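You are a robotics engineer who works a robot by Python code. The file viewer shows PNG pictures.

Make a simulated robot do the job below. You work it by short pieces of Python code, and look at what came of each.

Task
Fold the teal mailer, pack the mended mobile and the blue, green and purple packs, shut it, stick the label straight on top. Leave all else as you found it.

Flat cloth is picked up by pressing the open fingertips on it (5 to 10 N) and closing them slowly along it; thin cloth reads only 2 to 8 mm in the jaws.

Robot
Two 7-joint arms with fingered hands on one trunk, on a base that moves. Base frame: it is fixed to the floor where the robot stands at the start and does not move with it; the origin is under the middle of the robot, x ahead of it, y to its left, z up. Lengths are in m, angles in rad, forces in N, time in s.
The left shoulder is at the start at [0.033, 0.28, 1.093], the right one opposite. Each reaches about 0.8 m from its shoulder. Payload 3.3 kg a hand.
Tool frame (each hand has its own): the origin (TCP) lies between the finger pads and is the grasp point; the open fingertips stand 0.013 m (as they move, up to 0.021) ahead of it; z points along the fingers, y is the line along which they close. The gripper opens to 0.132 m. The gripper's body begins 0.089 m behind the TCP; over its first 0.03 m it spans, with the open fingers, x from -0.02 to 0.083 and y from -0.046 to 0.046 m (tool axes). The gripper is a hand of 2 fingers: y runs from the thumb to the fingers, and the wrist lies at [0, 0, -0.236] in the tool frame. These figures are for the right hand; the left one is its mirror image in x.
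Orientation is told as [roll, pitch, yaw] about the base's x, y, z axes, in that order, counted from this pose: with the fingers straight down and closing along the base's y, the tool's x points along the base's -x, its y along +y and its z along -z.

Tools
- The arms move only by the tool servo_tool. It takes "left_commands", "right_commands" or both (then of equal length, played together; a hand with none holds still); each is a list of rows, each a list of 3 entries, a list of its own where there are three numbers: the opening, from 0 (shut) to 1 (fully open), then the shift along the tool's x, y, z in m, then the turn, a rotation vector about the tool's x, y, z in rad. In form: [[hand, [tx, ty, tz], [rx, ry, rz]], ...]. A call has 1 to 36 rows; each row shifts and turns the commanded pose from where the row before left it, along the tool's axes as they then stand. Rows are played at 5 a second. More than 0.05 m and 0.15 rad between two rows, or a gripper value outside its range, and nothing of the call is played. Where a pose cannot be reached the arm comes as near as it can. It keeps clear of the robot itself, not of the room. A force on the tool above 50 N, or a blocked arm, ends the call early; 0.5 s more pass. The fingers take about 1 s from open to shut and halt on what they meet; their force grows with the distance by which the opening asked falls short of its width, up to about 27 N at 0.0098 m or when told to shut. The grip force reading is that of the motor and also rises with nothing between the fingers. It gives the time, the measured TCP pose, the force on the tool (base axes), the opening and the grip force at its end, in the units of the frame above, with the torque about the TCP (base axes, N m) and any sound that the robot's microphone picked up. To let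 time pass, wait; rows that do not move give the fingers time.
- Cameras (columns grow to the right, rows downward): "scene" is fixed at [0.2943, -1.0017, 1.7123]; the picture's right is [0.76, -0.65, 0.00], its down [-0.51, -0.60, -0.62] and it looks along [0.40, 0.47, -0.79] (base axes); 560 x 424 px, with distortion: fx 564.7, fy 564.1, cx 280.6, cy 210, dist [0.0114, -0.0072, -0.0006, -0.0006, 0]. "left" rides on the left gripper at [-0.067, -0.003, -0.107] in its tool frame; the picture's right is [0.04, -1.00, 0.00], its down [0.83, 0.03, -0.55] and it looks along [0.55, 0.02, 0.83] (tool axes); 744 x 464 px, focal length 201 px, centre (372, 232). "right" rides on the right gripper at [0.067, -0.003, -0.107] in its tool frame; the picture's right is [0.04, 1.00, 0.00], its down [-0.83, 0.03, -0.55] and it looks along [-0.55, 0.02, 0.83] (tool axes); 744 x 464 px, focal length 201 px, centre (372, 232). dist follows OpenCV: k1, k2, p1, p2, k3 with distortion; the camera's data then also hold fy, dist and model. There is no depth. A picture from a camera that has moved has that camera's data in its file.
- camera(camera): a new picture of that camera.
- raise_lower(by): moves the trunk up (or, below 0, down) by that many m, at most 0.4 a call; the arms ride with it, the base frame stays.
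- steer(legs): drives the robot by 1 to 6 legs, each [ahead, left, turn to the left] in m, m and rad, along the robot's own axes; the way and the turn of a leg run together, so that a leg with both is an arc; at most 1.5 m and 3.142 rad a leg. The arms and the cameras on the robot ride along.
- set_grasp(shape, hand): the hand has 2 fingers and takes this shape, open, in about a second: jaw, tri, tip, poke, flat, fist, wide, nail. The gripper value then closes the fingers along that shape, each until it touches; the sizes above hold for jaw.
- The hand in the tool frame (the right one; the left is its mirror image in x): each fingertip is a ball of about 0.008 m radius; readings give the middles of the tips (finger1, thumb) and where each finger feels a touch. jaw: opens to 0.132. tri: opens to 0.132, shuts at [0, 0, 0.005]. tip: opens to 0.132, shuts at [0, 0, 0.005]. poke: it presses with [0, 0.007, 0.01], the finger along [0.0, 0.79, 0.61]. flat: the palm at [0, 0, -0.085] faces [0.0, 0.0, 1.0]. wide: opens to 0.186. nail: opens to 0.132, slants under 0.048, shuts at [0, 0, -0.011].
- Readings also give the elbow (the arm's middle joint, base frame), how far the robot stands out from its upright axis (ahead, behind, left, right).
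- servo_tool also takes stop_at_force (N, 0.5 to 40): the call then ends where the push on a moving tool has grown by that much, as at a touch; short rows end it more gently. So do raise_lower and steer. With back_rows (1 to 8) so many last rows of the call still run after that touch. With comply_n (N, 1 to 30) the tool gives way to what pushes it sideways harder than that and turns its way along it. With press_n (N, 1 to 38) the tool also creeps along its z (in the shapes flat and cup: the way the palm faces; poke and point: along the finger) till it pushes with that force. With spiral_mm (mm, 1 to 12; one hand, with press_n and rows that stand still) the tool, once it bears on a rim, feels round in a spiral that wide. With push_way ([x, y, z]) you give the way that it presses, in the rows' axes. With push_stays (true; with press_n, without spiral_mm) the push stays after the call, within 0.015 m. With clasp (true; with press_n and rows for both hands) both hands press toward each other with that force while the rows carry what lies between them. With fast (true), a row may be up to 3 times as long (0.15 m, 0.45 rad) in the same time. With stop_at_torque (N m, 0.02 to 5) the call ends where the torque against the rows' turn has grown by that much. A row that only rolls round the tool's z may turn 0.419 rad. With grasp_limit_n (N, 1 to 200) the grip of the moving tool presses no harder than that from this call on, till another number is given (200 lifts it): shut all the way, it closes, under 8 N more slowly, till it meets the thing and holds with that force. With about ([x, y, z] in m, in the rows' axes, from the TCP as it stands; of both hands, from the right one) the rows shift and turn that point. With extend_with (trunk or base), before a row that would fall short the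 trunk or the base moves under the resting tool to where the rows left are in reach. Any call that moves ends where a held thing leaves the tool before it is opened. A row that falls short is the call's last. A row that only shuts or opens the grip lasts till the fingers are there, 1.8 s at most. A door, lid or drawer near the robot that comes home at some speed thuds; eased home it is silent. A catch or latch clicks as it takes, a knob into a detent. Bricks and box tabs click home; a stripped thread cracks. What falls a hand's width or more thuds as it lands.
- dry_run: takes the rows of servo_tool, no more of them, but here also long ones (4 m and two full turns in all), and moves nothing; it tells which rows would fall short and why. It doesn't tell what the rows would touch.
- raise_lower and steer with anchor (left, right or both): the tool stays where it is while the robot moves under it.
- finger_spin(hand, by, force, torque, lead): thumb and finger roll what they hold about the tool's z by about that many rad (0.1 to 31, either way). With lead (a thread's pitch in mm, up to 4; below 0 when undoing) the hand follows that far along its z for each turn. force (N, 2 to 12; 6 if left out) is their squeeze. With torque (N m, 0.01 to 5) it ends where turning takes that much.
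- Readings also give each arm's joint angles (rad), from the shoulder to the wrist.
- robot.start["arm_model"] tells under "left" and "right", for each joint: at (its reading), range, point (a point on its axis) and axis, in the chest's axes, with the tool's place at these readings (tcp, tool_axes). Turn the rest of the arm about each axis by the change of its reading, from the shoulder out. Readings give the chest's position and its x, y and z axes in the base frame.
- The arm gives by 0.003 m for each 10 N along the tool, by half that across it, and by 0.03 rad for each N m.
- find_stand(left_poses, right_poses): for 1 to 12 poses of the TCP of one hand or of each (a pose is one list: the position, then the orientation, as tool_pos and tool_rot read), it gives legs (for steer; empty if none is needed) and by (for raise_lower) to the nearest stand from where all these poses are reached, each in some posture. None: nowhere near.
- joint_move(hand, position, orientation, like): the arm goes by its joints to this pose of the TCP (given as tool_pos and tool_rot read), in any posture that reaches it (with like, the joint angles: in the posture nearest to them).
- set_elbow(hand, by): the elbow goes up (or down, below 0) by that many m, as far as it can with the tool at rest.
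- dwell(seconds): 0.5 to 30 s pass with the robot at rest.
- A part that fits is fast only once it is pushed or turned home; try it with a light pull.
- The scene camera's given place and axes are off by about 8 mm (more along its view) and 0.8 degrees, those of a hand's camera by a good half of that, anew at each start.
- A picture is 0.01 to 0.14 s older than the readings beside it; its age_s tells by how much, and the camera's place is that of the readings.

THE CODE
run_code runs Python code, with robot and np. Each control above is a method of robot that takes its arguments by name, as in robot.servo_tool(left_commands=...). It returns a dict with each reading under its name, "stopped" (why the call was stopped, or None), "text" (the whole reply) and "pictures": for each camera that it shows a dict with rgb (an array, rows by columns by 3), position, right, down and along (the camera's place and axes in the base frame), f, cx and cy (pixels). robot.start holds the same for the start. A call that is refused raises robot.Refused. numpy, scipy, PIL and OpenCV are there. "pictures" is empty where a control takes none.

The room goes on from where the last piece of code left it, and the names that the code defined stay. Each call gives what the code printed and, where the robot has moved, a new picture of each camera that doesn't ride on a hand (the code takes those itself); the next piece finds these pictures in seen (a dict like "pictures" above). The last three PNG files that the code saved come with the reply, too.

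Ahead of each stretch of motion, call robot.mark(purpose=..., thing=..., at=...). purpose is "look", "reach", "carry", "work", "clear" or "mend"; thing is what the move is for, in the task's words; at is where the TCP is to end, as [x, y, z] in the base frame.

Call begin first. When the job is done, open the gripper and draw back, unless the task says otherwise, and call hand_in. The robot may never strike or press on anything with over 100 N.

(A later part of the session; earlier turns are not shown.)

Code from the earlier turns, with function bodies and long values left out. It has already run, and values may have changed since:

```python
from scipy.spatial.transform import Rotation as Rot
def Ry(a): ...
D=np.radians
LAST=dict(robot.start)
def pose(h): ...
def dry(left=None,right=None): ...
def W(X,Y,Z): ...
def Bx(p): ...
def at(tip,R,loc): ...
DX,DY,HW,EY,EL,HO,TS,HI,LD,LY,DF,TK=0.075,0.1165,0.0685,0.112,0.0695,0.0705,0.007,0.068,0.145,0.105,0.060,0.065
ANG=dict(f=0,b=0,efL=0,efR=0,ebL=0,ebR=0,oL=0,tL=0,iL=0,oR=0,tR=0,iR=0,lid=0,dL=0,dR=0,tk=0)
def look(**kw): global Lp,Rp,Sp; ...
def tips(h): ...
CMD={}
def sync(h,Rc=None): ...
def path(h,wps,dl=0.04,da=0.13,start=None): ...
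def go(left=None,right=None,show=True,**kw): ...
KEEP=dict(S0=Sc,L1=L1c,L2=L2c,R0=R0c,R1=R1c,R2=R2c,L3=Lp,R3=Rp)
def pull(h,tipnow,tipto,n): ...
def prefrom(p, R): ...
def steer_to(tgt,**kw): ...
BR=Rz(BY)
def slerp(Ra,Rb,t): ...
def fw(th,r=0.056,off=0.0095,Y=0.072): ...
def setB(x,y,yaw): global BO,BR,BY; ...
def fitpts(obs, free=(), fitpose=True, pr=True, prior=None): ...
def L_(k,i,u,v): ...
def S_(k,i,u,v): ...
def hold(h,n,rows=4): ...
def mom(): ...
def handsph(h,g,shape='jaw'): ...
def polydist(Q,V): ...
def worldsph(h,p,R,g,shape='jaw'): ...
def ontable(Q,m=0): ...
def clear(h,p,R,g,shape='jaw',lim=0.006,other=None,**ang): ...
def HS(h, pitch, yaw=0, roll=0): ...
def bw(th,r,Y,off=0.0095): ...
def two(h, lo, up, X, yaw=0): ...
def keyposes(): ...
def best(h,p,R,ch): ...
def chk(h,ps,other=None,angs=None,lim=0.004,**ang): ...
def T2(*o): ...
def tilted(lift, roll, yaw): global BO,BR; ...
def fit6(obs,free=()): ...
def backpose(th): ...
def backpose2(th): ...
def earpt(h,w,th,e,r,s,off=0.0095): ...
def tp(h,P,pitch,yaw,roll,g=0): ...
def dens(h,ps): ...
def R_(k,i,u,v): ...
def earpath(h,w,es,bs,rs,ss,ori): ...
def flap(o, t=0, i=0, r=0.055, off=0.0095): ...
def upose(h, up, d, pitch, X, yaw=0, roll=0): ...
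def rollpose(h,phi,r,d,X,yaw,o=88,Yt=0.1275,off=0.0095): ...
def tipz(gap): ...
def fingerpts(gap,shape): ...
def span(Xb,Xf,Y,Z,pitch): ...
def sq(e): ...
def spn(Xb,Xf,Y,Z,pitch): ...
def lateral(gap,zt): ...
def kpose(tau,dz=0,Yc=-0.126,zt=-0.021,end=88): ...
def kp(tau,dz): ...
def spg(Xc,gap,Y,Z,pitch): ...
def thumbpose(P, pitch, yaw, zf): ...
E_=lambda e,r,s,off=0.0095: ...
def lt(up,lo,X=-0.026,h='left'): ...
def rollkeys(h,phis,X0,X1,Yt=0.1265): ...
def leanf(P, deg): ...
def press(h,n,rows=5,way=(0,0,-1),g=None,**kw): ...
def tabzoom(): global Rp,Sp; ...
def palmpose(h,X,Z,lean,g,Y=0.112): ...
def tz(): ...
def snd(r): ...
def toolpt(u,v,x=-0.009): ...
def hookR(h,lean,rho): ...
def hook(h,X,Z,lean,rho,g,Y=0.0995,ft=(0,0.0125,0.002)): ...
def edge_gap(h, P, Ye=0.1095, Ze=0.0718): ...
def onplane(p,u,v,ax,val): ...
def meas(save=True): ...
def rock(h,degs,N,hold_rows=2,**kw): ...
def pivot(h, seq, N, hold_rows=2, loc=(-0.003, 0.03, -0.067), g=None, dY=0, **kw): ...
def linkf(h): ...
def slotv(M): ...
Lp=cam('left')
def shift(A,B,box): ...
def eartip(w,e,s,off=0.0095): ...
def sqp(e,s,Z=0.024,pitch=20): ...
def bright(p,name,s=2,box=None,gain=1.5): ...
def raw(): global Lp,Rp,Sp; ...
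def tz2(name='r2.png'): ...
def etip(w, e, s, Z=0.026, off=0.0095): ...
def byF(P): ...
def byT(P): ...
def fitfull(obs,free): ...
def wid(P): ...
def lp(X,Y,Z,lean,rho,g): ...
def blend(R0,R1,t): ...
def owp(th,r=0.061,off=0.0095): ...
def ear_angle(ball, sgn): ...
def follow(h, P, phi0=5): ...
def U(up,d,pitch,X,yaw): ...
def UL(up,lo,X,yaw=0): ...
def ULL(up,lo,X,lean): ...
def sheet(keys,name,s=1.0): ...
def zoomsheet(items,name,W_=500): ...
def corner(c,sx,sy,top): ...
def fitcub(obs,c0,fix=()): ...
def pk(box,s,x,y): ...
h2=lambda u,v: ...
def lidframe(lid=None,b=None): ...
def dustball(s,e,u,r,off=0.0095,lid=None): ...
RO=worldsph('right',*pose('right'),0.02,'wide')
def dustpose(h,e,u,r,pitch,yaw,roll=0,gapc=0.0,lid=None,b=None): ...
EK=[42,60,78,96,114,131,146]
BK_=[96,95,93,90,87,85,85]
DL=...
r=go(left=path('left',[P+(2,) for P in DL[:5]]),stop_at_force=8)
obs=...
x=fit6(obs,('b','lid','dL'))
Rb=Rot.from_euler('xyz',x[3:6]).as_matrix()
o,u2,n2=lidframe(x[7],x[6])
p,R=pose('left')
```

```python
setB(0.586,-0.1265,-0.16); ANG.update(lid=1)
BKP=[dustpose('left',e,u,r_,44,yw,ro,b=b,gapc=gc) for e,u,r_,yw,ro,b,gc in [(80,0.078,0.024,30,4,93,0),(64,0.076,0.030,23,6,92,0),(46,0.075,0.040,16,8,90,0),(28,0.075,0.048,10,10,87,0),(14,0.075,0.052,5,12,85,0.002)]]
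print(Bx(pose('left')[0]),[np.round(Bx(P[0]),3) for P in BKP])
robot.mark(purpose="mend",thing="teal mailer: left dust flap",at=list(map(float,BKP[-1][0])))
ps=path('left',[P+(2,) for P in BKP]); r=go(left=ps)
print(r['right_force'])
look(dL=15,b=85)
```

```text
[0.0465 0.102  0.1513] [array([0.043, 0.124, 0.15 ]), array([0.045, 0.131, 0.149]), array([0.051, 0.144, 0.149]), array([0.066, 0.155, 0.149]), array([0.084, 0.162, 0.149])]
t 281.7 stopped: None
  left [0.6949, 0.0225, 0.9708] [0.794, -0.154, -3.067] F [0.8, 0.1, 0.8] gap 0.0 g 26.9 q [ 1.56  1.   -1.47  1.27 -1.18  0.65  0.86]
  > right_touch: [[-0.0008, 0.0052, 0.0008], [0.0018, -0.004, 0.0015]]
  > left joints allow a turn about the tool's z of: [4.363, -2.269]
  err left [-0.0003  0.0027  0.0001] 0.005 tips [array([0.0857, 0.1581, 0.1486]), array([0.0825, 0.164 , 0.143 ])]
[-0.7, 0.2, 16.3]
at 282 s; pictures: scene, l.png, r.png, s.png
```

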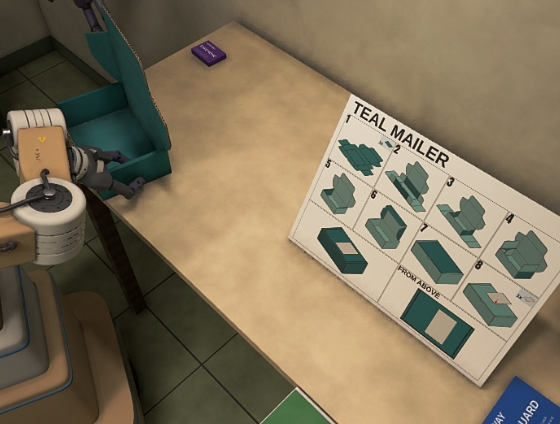

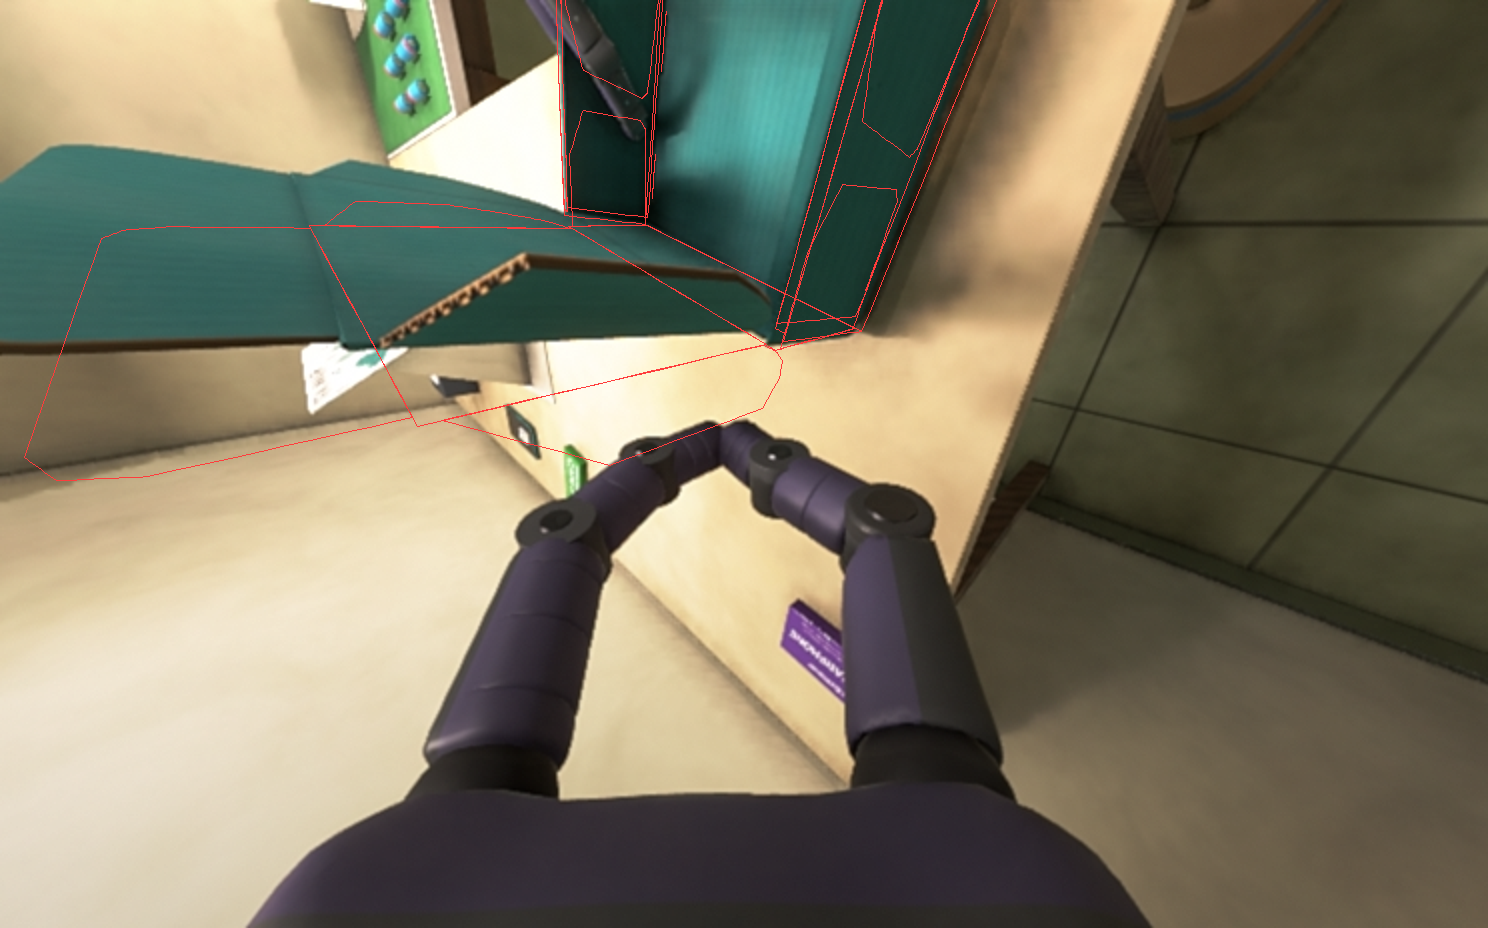

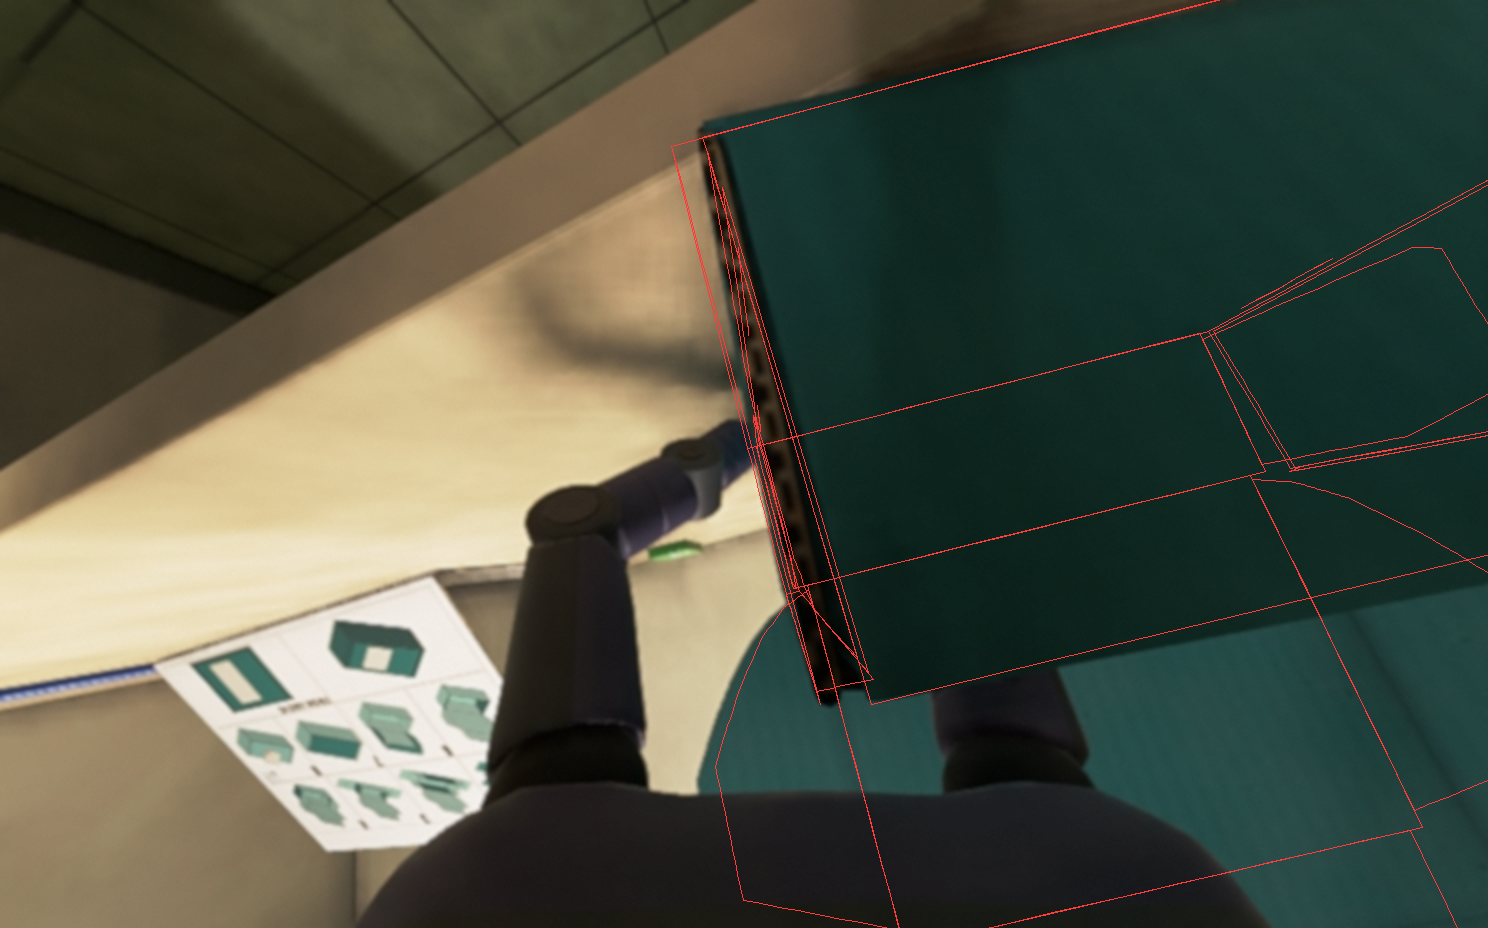

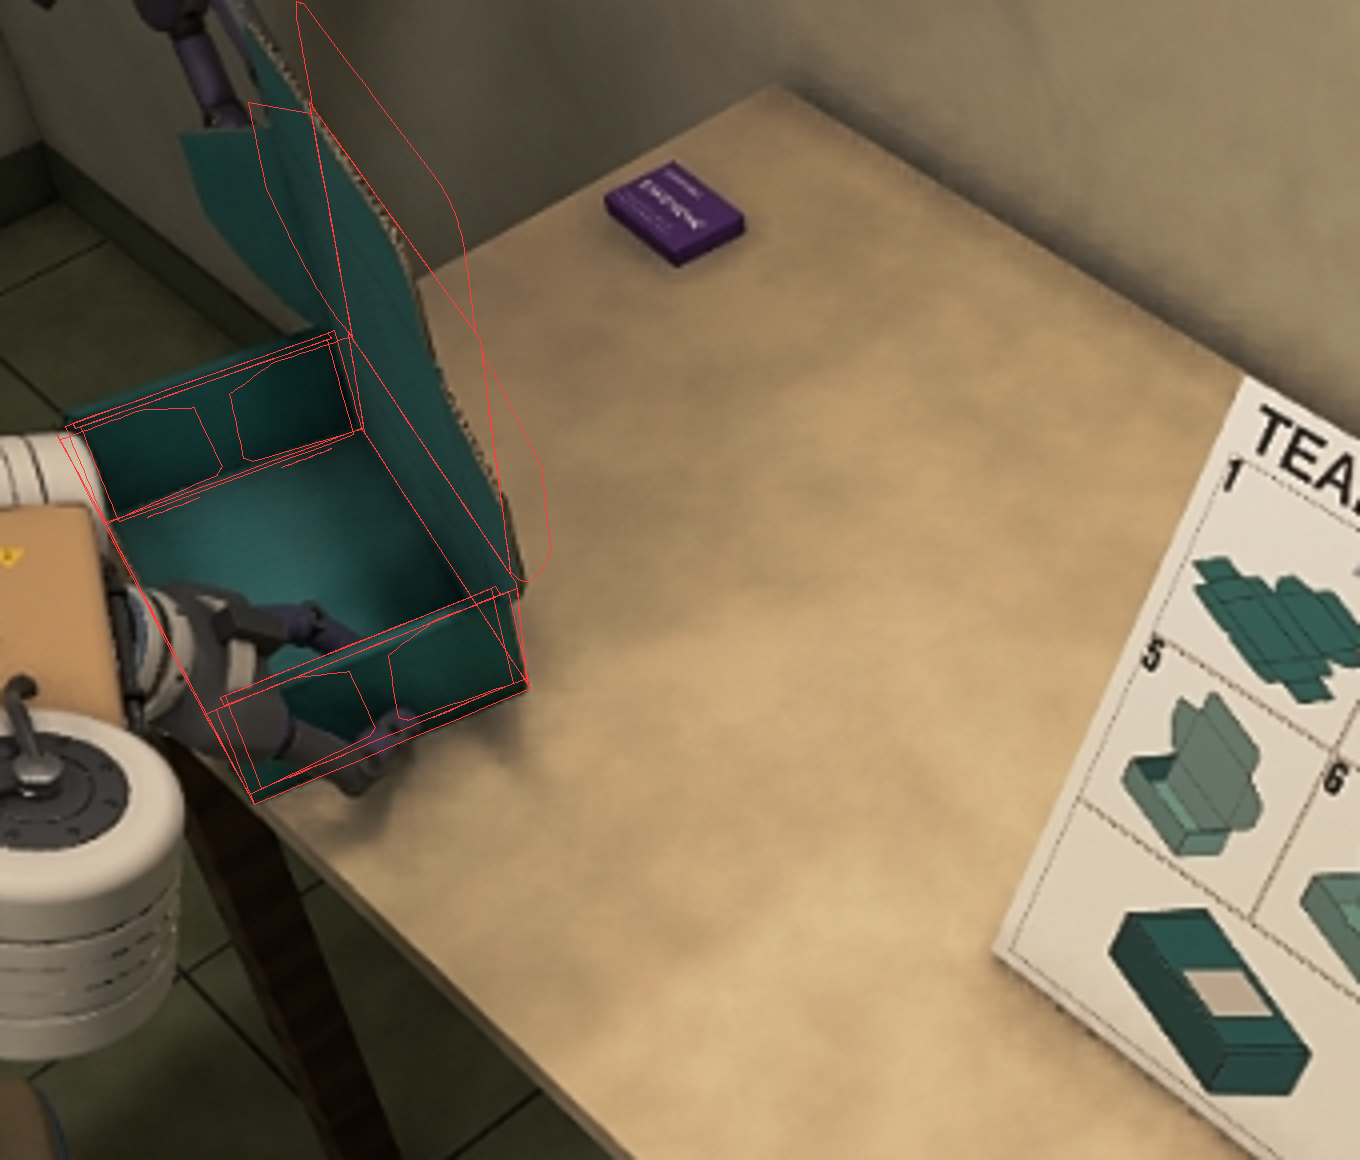

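```python
KEEP['L6']=Lp
obs=[L_('lid',3,293,174),L_('lid',2,342,347),L_('dL',5,527,262),L_('dL',4,740,277),L_('dL',6,382,342),L_('oL',1,855,333),L_('lid',0,567,215),L_('dR',5,350,160),L_('iR',2,645,225),
S_('oR',1,525,690),S_('oR',0,255,802),S_('oL',3,66,418),S_('dL',5,180,133),S_('dL',4,207,215)]
x=fit6(obs,('b','lid','dL'))
```

```text
[ 0.5869 -0.1256  0.8255  0.0414  0.0013 -0.1604 92.9875 -1.7676 36.2713] [-1.  -0.2  2.3 -1.2  0.8  0.1 -1.7 -0.6 -2.1  0.6  0.1  0.7  2.6 -0.2 -0.3  1.9  2.3 -3.   1.6 -0.4  0.1  0.5 -0.7 -0.6  0.3 -1.2  0.5 -1.1]
at 282 s; pictures: none, as the robot has not moved
```

```python
setB(0.587,-0.125,-0.16); ANG.update(b=90,lid=0,dL=36)
p,R=pose('right'); sync('right'); print(Bx(p),Bx(CMD['right'][0]))
Rf=hookR('right',13,12); Pf=at(W(0.0,-0.012,0.016),Rf,[0,0,0.005]); z=R[:,2]
g1=0.034/0.186; g2=0.012/0.186
WP=[(p+np.array([0,0,0.001]),R,g1,3),(p-z*0.03+np.array([0,0,0.004]),blend(R,Rf,0.12),g1,1),(W(-0.025,-0.115,0.078),blend(R,Rf,0.35),g1,1),(W(-0.02,-0.10,0.10),blend(R,Rf,0.58),g1*0.85,1),(W(-0.012,-0.068,0.10),blend(R,Rf,0.8),g1*0.7,1),(W(-0.006,-0.035,0.078),Rf,g1*0.5,1),(W(-0.003,-0.018,0.045),Rf,g2,1),(Pf,Rf,g2,2)]
ps=path('right',WP); print(len(ps)); LO=(*pose('left'),0.0)
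chk('right',ps,other=[LO],lim=0.006); dry(right=ps)
EK=[40,58,76,94,112,130,146]
DL=[dustpose('left',e,0.078,0.049,np.interp(e,[0,145],[45,42]),np.interp(e,[30,145],[8,45]),np.interp(e,[30,145],[10,0]),b=b) for e,b in zip(EK,[92,94,94,92,88,85,85])]
chk('left',DL,other=[(Pf,Rf,g2)],angs=[dict(dL=e,b=b) for e,b in zip(EK,[92,94,94,92,88,85,85])])
```

```text
[ 0.0064 -0.1159  0.0232] [ 0.0041 -0.1178  0.017 ]
11
   right 0 ebR:Ftip-0 oR:Ftip4 iR:Ftip-2
   right 1 ebR:Ftip6 iR:Ftip4
   right 10 base:Ttip4
DRY 11 right hand would fall short: row 8, 9, 10, 11 (row 8: the arm would meet the robot's body; short by 0.009 m and 0.017 rad; no clear posture reaches the last pose from here; it does with the base 0.071 m ahead and 0.071 to the left; it does with the tool turned by [0.244, -0.035, 0.052] rad about the base axes; with extend_with the robot looks for a place from which the rows are in reach)
right fingertips at the last pose, as now bent (base frame): [[0.586, -0.127, 0.844], [0.583, -0.146, 0.84]]
   left 0 dL:Ftip0
   left 1 dL:Ftip0
   left 2 dL:Ftip0
   left 3 dL:Ftip0
   left 4 dL:Ftip0
   left 5 dL:Ftip0
   left 6 dL:Ftip0
at 282 s; pictures: scene
```

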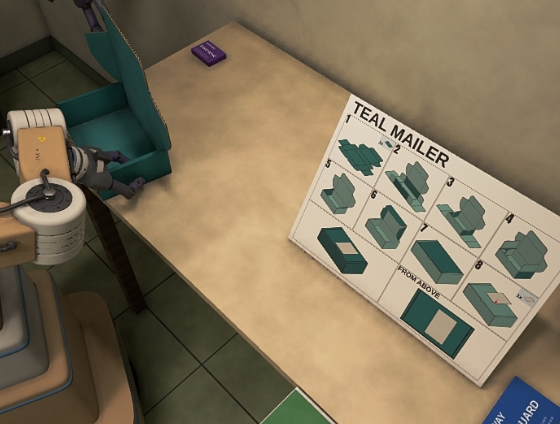

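```python
for rho,ln,Y in [(27,13,-0.02),(30,15,-0.01),(24,13,-0.03)]:
    Rf=hookR('right',ln,rho); Pf=at(W(0.0,Y,0.020),Rf,[0,0,0.005])
    WP=[(p+np.array([0,0,0.001]),R,g1,3),(p-z*0.03+np.array([0,0,0.004]),blend(R,Rf,0.12),g1,1),(W(-0.025,-0.117,0.078),blend(R,Rf,0.35),g1,1),(W(-0.02,-0.105,0.103),blend(R,Rf,0.58),g1*0.8,1),(W(-0.012,-0.072,0.10),blend(R,Rf,0.8),g1*0.6,1),(W(-0.006,Y-0.026,0.078),Rf,g1*0.4,1),(W(-0.003,Y-0.01,0.047),Rf,0.02,1),(Pf,Rf,0.02,2)]
    ps=path('right',WP); print(rho,len(ps)); chk('right',ps,other=[LO],lim=0.006); dry(right=ps)
```

```text
27 11
   right 0 ebR:Ftip-0 oR:Ftip4 iR:Ftip-2
   right 1 ebR:Ftip6 iR:Ftip4
DRY 11 every row is in reach
right fingertips at the last pose, as now bent (base frame): [[0.583, -0.136, 0.85], [0.582, -0.155, 0.842]]
30 11
   right 0 ebR:Ftip-0 oR:Ftip4 iR:Ftip-2
   right 1 ebR:Ftip6 iR:Ftip4
DRY 11 every row is in reach
right fingertips at the last pose, as now bent (base frame): [[0.585, -0.127, 0.85], [0.584, -0.145, 0.842]]
24 11
   right 0 ebR:Ftip-0 oR:Ftip4 iR:Ftip-2
   right 1 ebR:Ftip6 iR:Ftip4
   right 8 tR:Tprox1 iR:Tprox1
   right 9 tR:Tprox2 iR:Tprox2
   right 10 tR:Tprox4 iR:Tprox4
DRY 11 every row is in reach
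right fingertips at the last pose, as now bent (base frame): [[0.582, -0.146, 0.85], [0.58, -0.164, 0.842]]
at 282 s; pictures: scene
```

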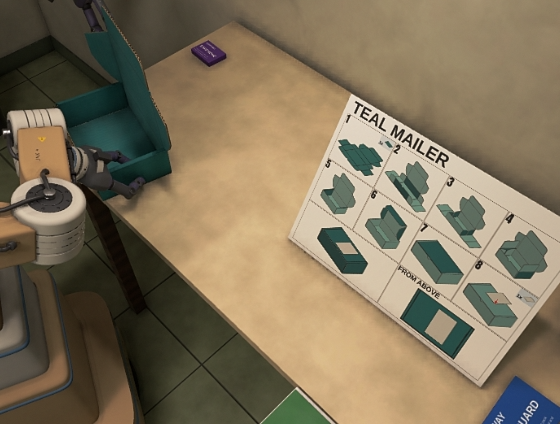

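```python
Y=-0.012; Rf=hookR('right',14,28); Pf=at(W(0.0,Y,0.018),Rf,[0,0,0.005])
WP=[(p+np.array([0,0,0.001]),R,g1,3),(p-z*0.03+np.array([0,0,0.004]),blend(R,Rf,0.12),g1,1),(W(-0.025,-0.117,0.078),blend(R,Rf,0.35),g1,1),(W(-0.02,-0.105,0.103),blend(R,Rf,0.58),g1*0.8,1),(W(-0.012,-0.072,0.10),blend(R,Rf,0.8),g1*0.6,1),(W(-0.006,Y-0.026,0.078),Rf,g1*0.4,1),(W(-0.003,Y-0.01,0.047),Rf,0.02,1),(Pf,Rf,0.02,2)]
robot.mark(purpose="reach",thing="teal mailer: floor, to hold it down",at=list(map(float,Pf)))
r=go(right=path('right',WP)); snd(r)
look()
```

```text
t 285.0 stopped: None
  right [0.5827, -0.1388, 0.8448] [0.484, -0.234, -0.16] F [1.0, 0.3, -0.9] gap 0.0029 g 0.0 q [ 1.4  -0.13 -1.63  1.18 -0.92 -0.14  1.01]
  > right joints allow a turn about the tool's z of: [2.618, -2.618]
  err right [-0.001   0.0002  0.0004] 0.011 tips [array([-0.002 , -0.0042,  0.0225]), array([ 0.0004, -0.0206,  0.0135])]
['left_torque: [-0.03, 0.03, 0.0]', 'right_torque: [0.0, 0.0, 0.0]']
at 285 s; pictures: scene, l.png, r.png, s.png
```

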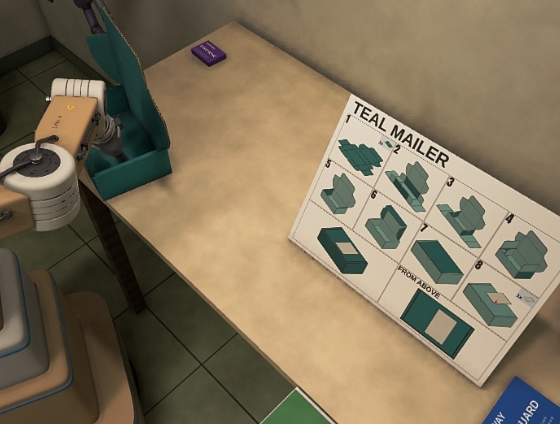

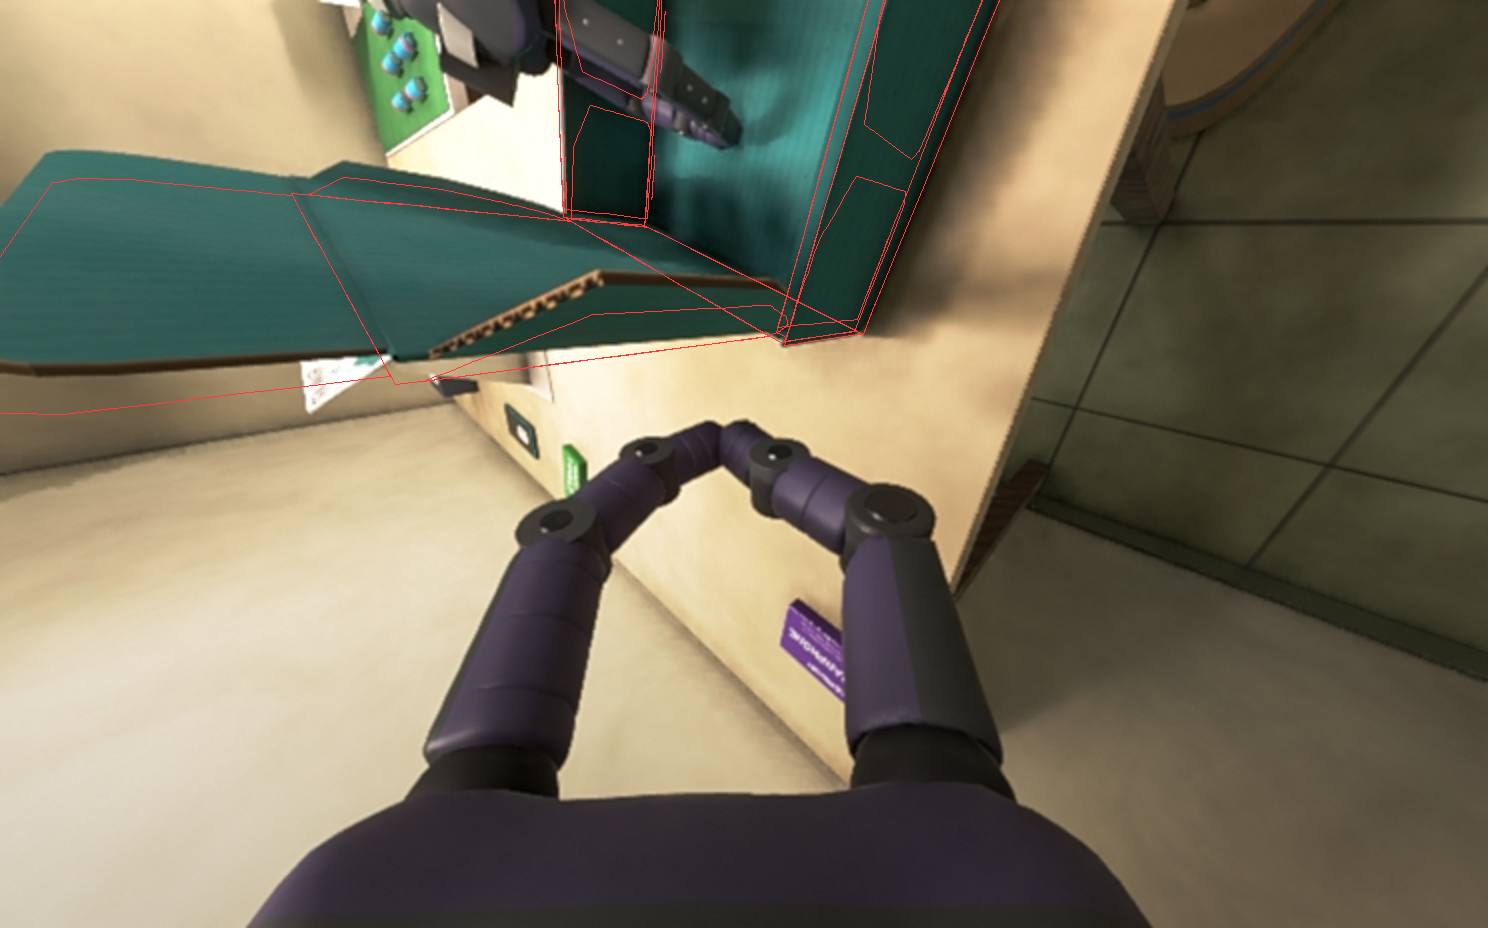

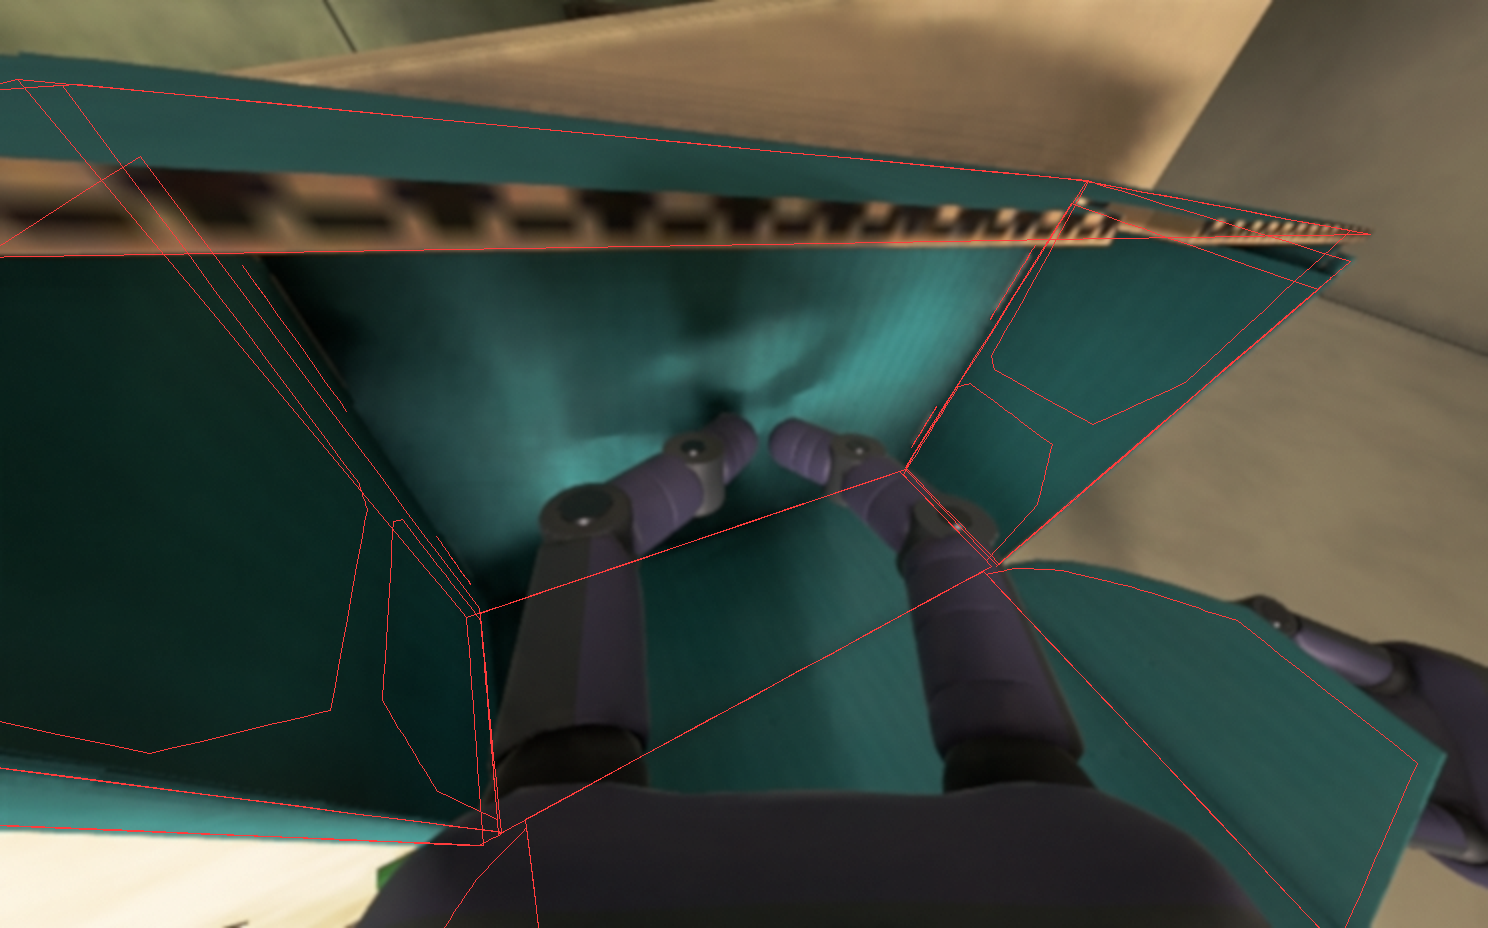

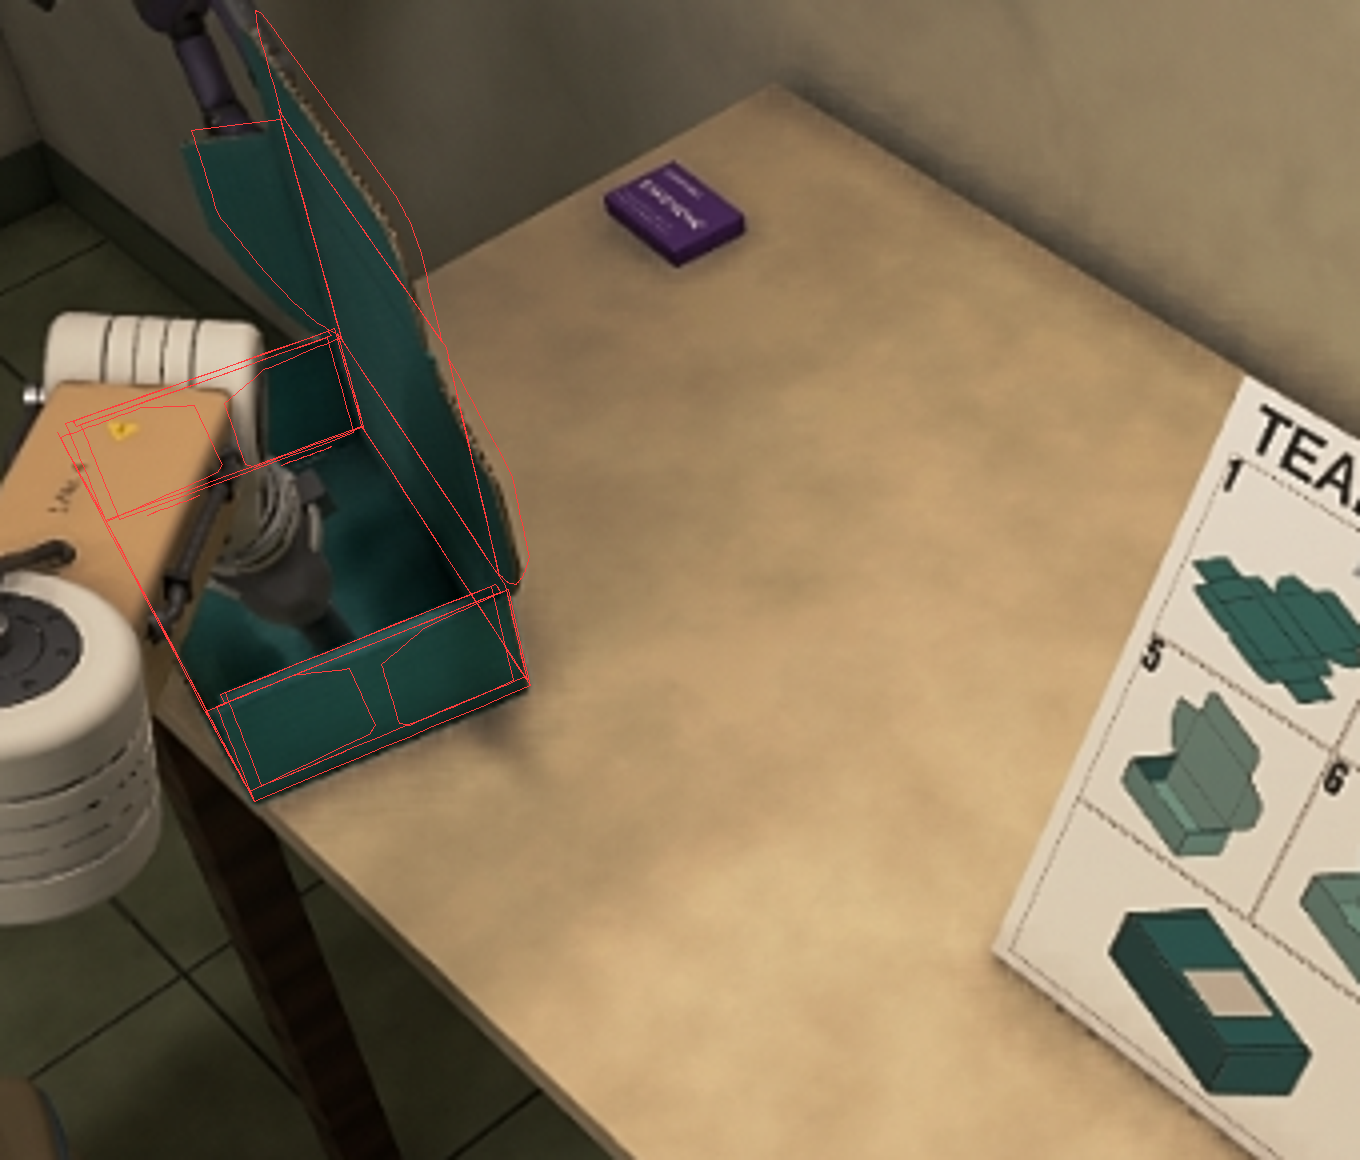

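```python
r=hold('right',18,rows=4)
setB(0.587,-0.1255,-0.16); ANG.update(b=93,lid=0,dL=37)
EK=[36,52,70,88,106,122,136,147]; BK_=[93,94,94,93,91,88,86,85]
DL=[dustpose('left',e,0.080,0.050,np.interp(e,[0,145],[45,42]),np.interp(e,[30,145],[8,45]),np.interp(e,[30,145],[10,0]),b=b) for e,b in zip(EK,BK_)]
print(Bx(pose('left')[0]),[np.round(Bx(P[0]),3) for P in DL])
ps=path('left',[P+(2,) for P in DL]); dry(left=ps)
robot.mark(purpose="work",thing="teal mailer: left dust flap",at=list(map(float,DL[-1][0])))
r=go(left=ps[:10])
look(dL=106,b=91)
```

```text
t 286.3 stopped: None
  right [0.5837, -0.1406, 0.8373] [0.486, -0.238, -0.163] F [0.0, -6.4, 15.5] gap 0.0046 g 0.1 q [ 1.38 -0.13 -1.64  1.15 -0.9  -0.15  0.99]
  > left_mean force: [-0.04, 0.32, 0.0]
  > right_mean force: [0.39, -3.93, 9.42]
  > right_touch: [-, [0.005, -0.0051, 0.0111]]
  > right joints allow a turn about the tool's z of: [2.618, -2.443]
[array([-0.0013, -0.0045,  0.0149]), array([ 0.0001, -0.0193,  0.0112])]
[0.0826 0.1601 0.1479] [array([0.045, 0.155, 0.153]), array([0.031, 0.148, 0.151]), array([0.02 , 0.136, 0.151]), array([0.016, 0.122, 0.151]), array([0.019, 0.106, 0.153]), array([0.029, 0.092, 0.155]), array([0.039, 0.08 , 0.157]), array([0.048, 0.072, 0.157])]
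DRY 16 every row is in reach
left fingertips at the last pose, as now bent (base frame): [[0.649, -0.067, 0.978], [0.645, -0.062, 0.972]]
t 289.2 stopped: None
  left [0.6214, -0.0223, 0.9737] [0.818, -0.045, -2.692] F [0.2, 2.3, 0.5] gap 0.0 g 27.1 q [ 1.32  1.3  -1.26  2.21 -0.83 -0.06  1.63]
  > left_touch: [[-0.0032, 0.0282, -0.0031], -]
  > right_touch: [-, [0.005, -0.0097, 0.0138]]
  > left joints allow a turn about the tool's z of: [4.538, -1.396]
  err left [-0.0012  0.0012 -0.0014] 0.006 tips [array([0.0216, 0.1022, 0.1517]), array([0.0177, 0.1074, 0.1455])]
at 289 s; pictures: scene, l.png, r.png, s.png
```

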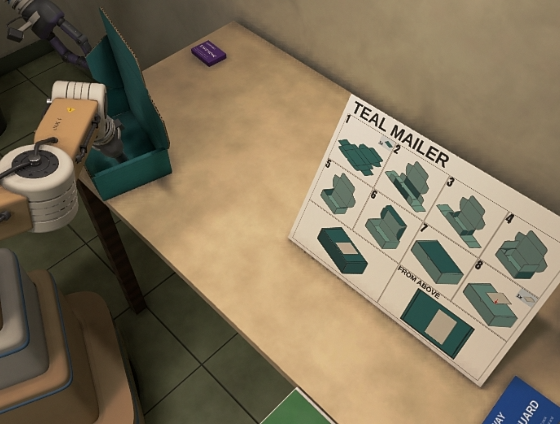

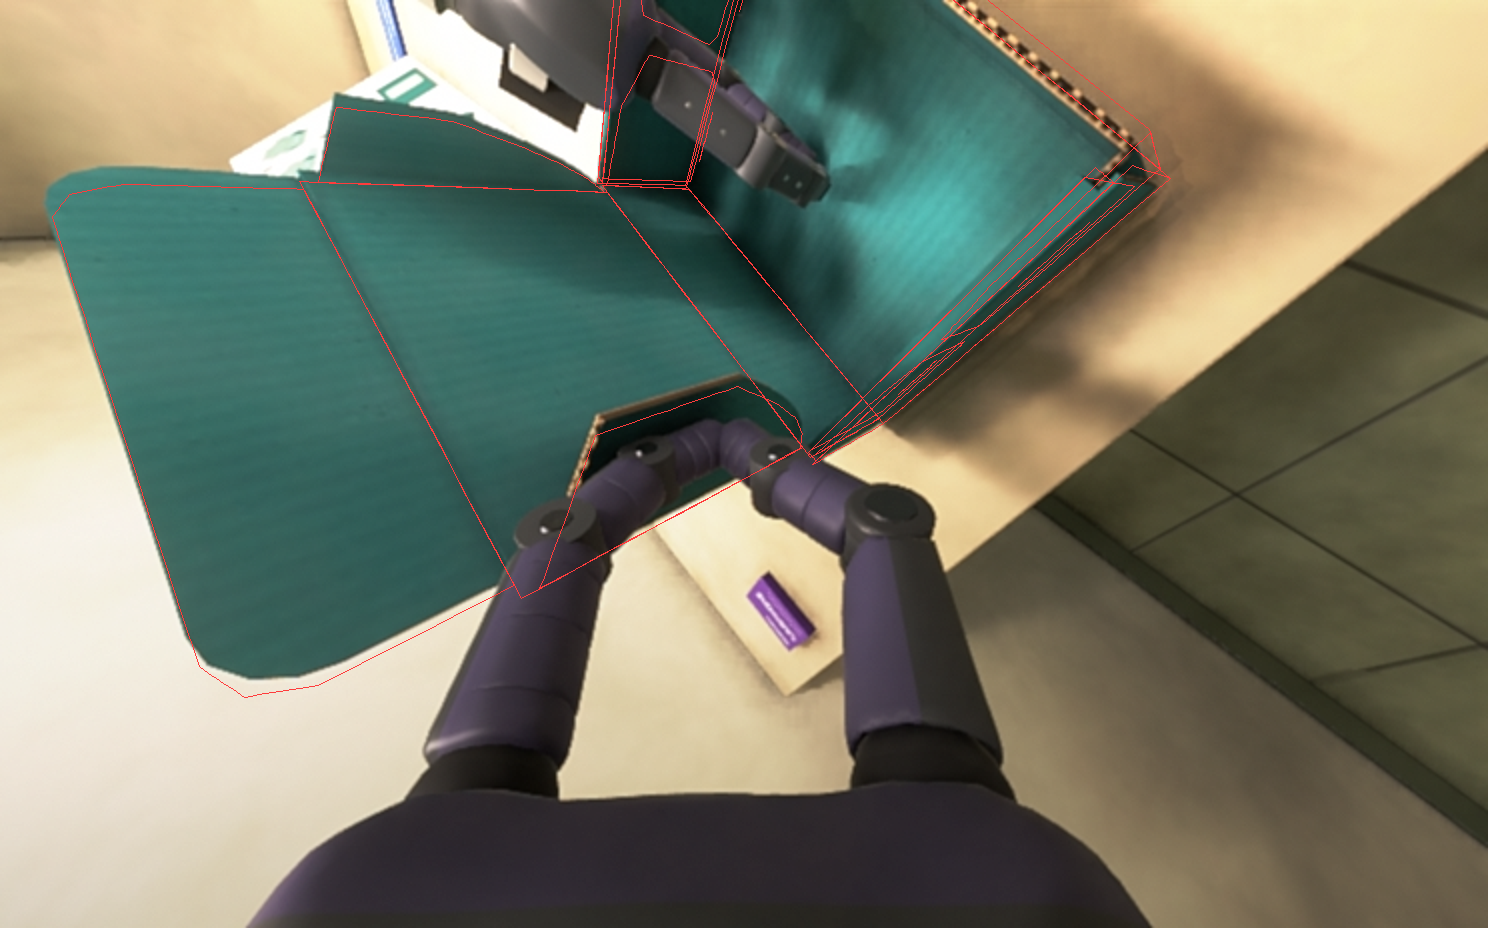

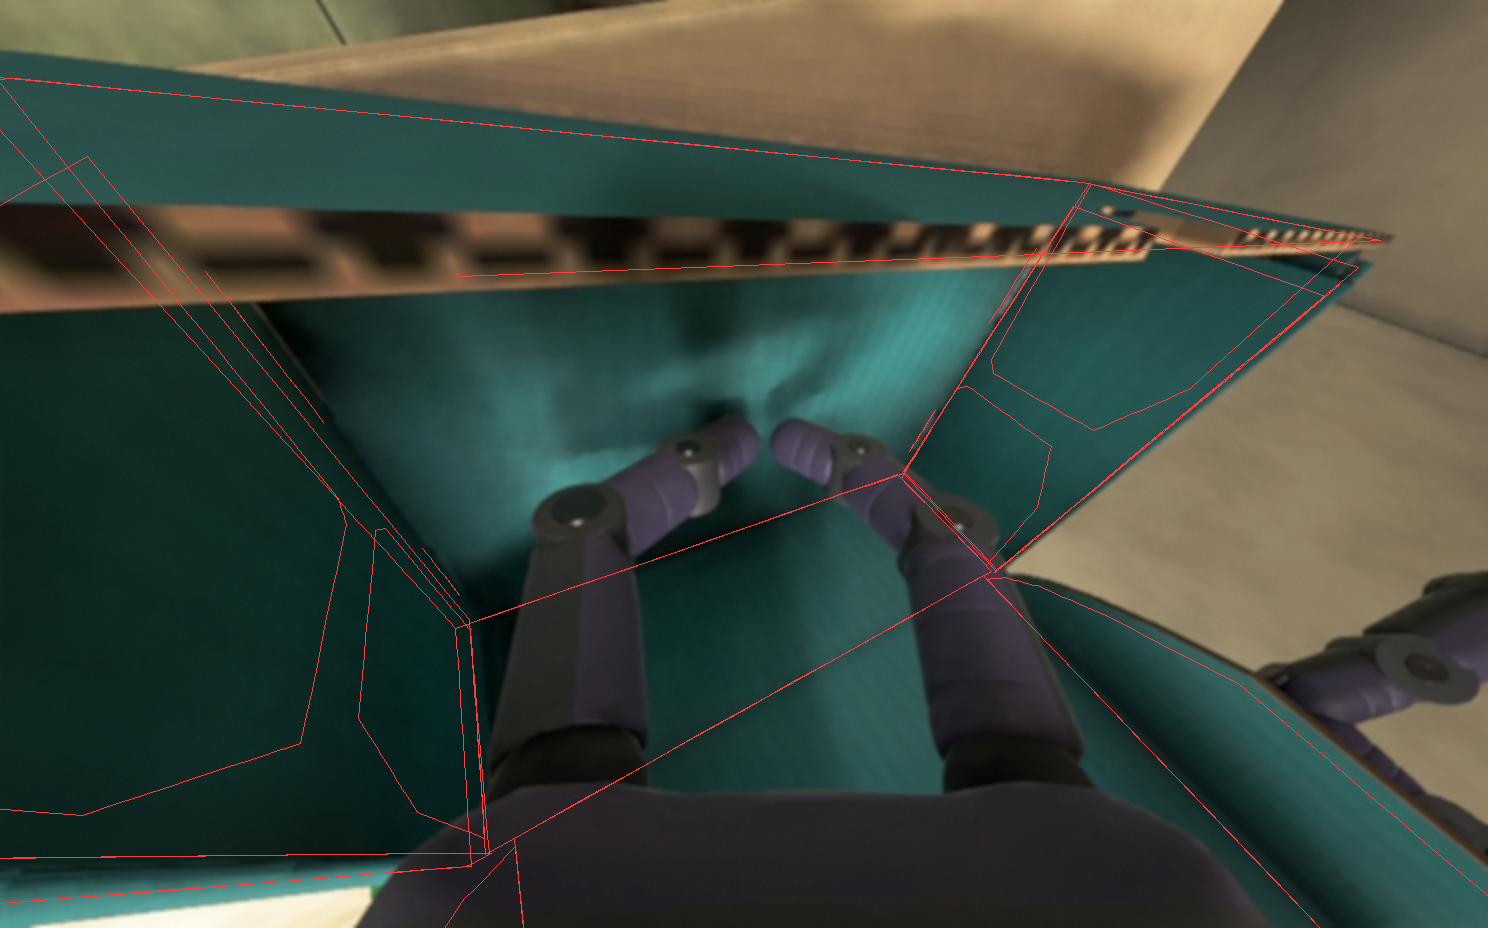

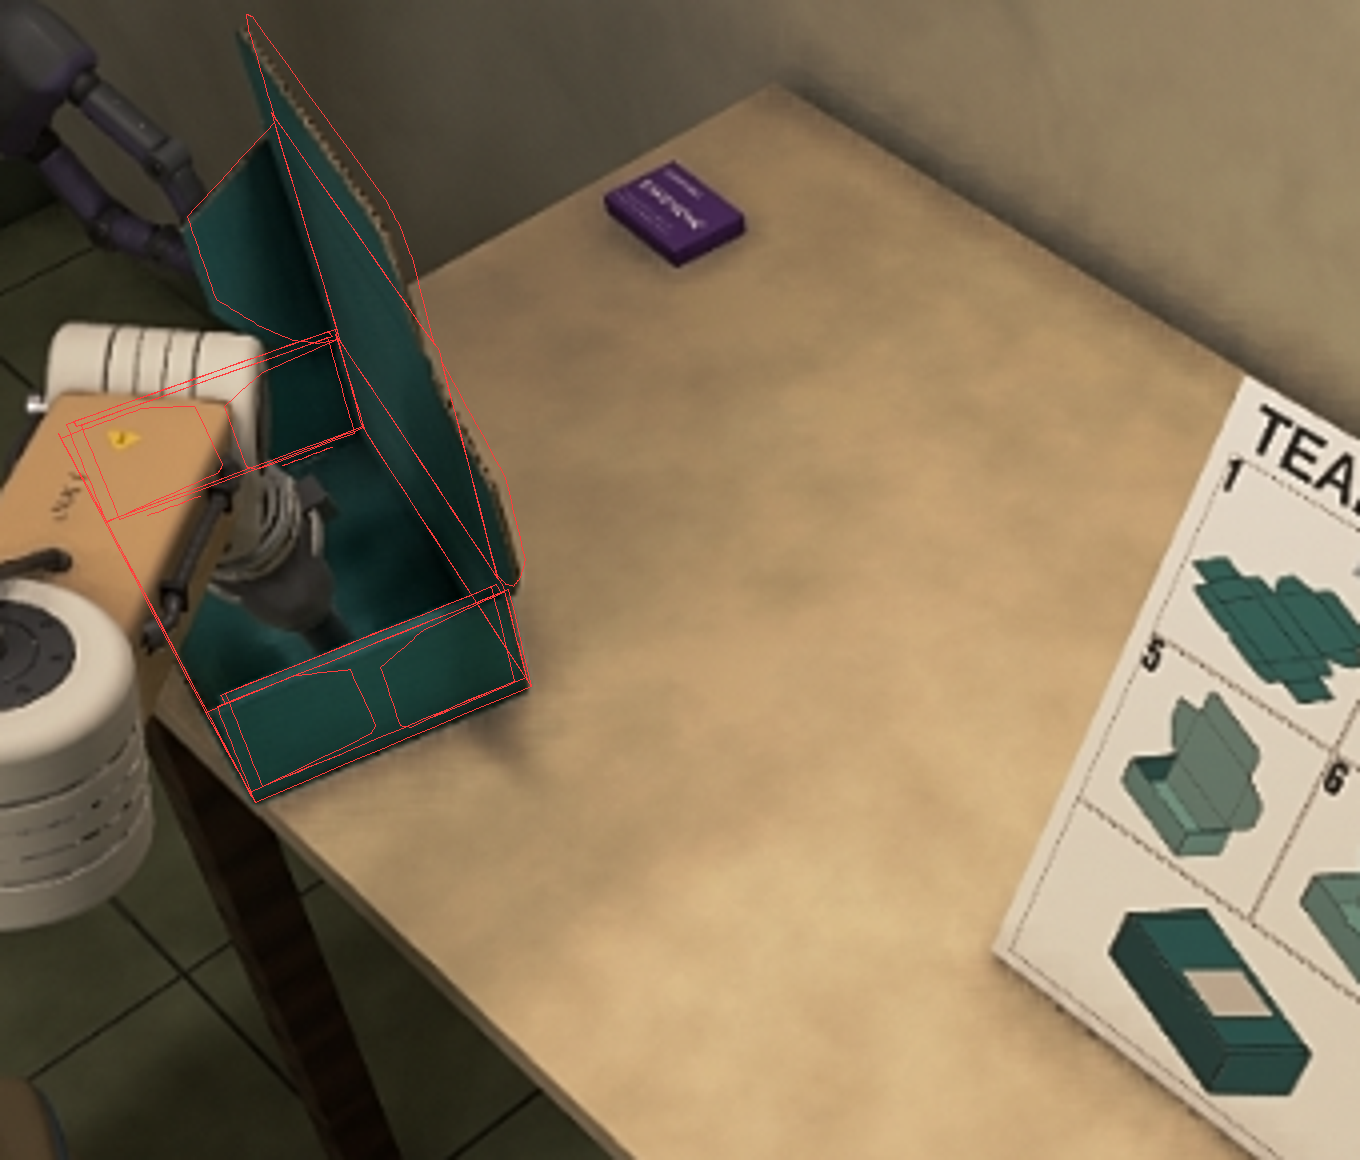

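```python
r=go(left=ps[10:],stop_at_force=6)
look(dL=146,b=86)
```

```text
t 291.5 stopped: None
  left [0.645, -0.0607, 0.9777] [0.837, 0.002, -2.513] F [-0.6, 0.5, 0.3] gap 0.0 g 26.8 q [ 1.35  1.11 -1.27  2.24 -0.92 -0.38  1.87]
  > right_touch: [-, [0.0056, -0.0087, 0.0116]]
  > left joints allow a turn about the tool's z of: [4.887, -1.047]
  err left [-0.001   0.001  -0.0009] 0.004 tips [array([0.0519, 0.0689, 0.1559]), array([0.0474, 0.0729, 0.1494])]
at 292 s; pictures: scene, l.png, r.png, s.png
```

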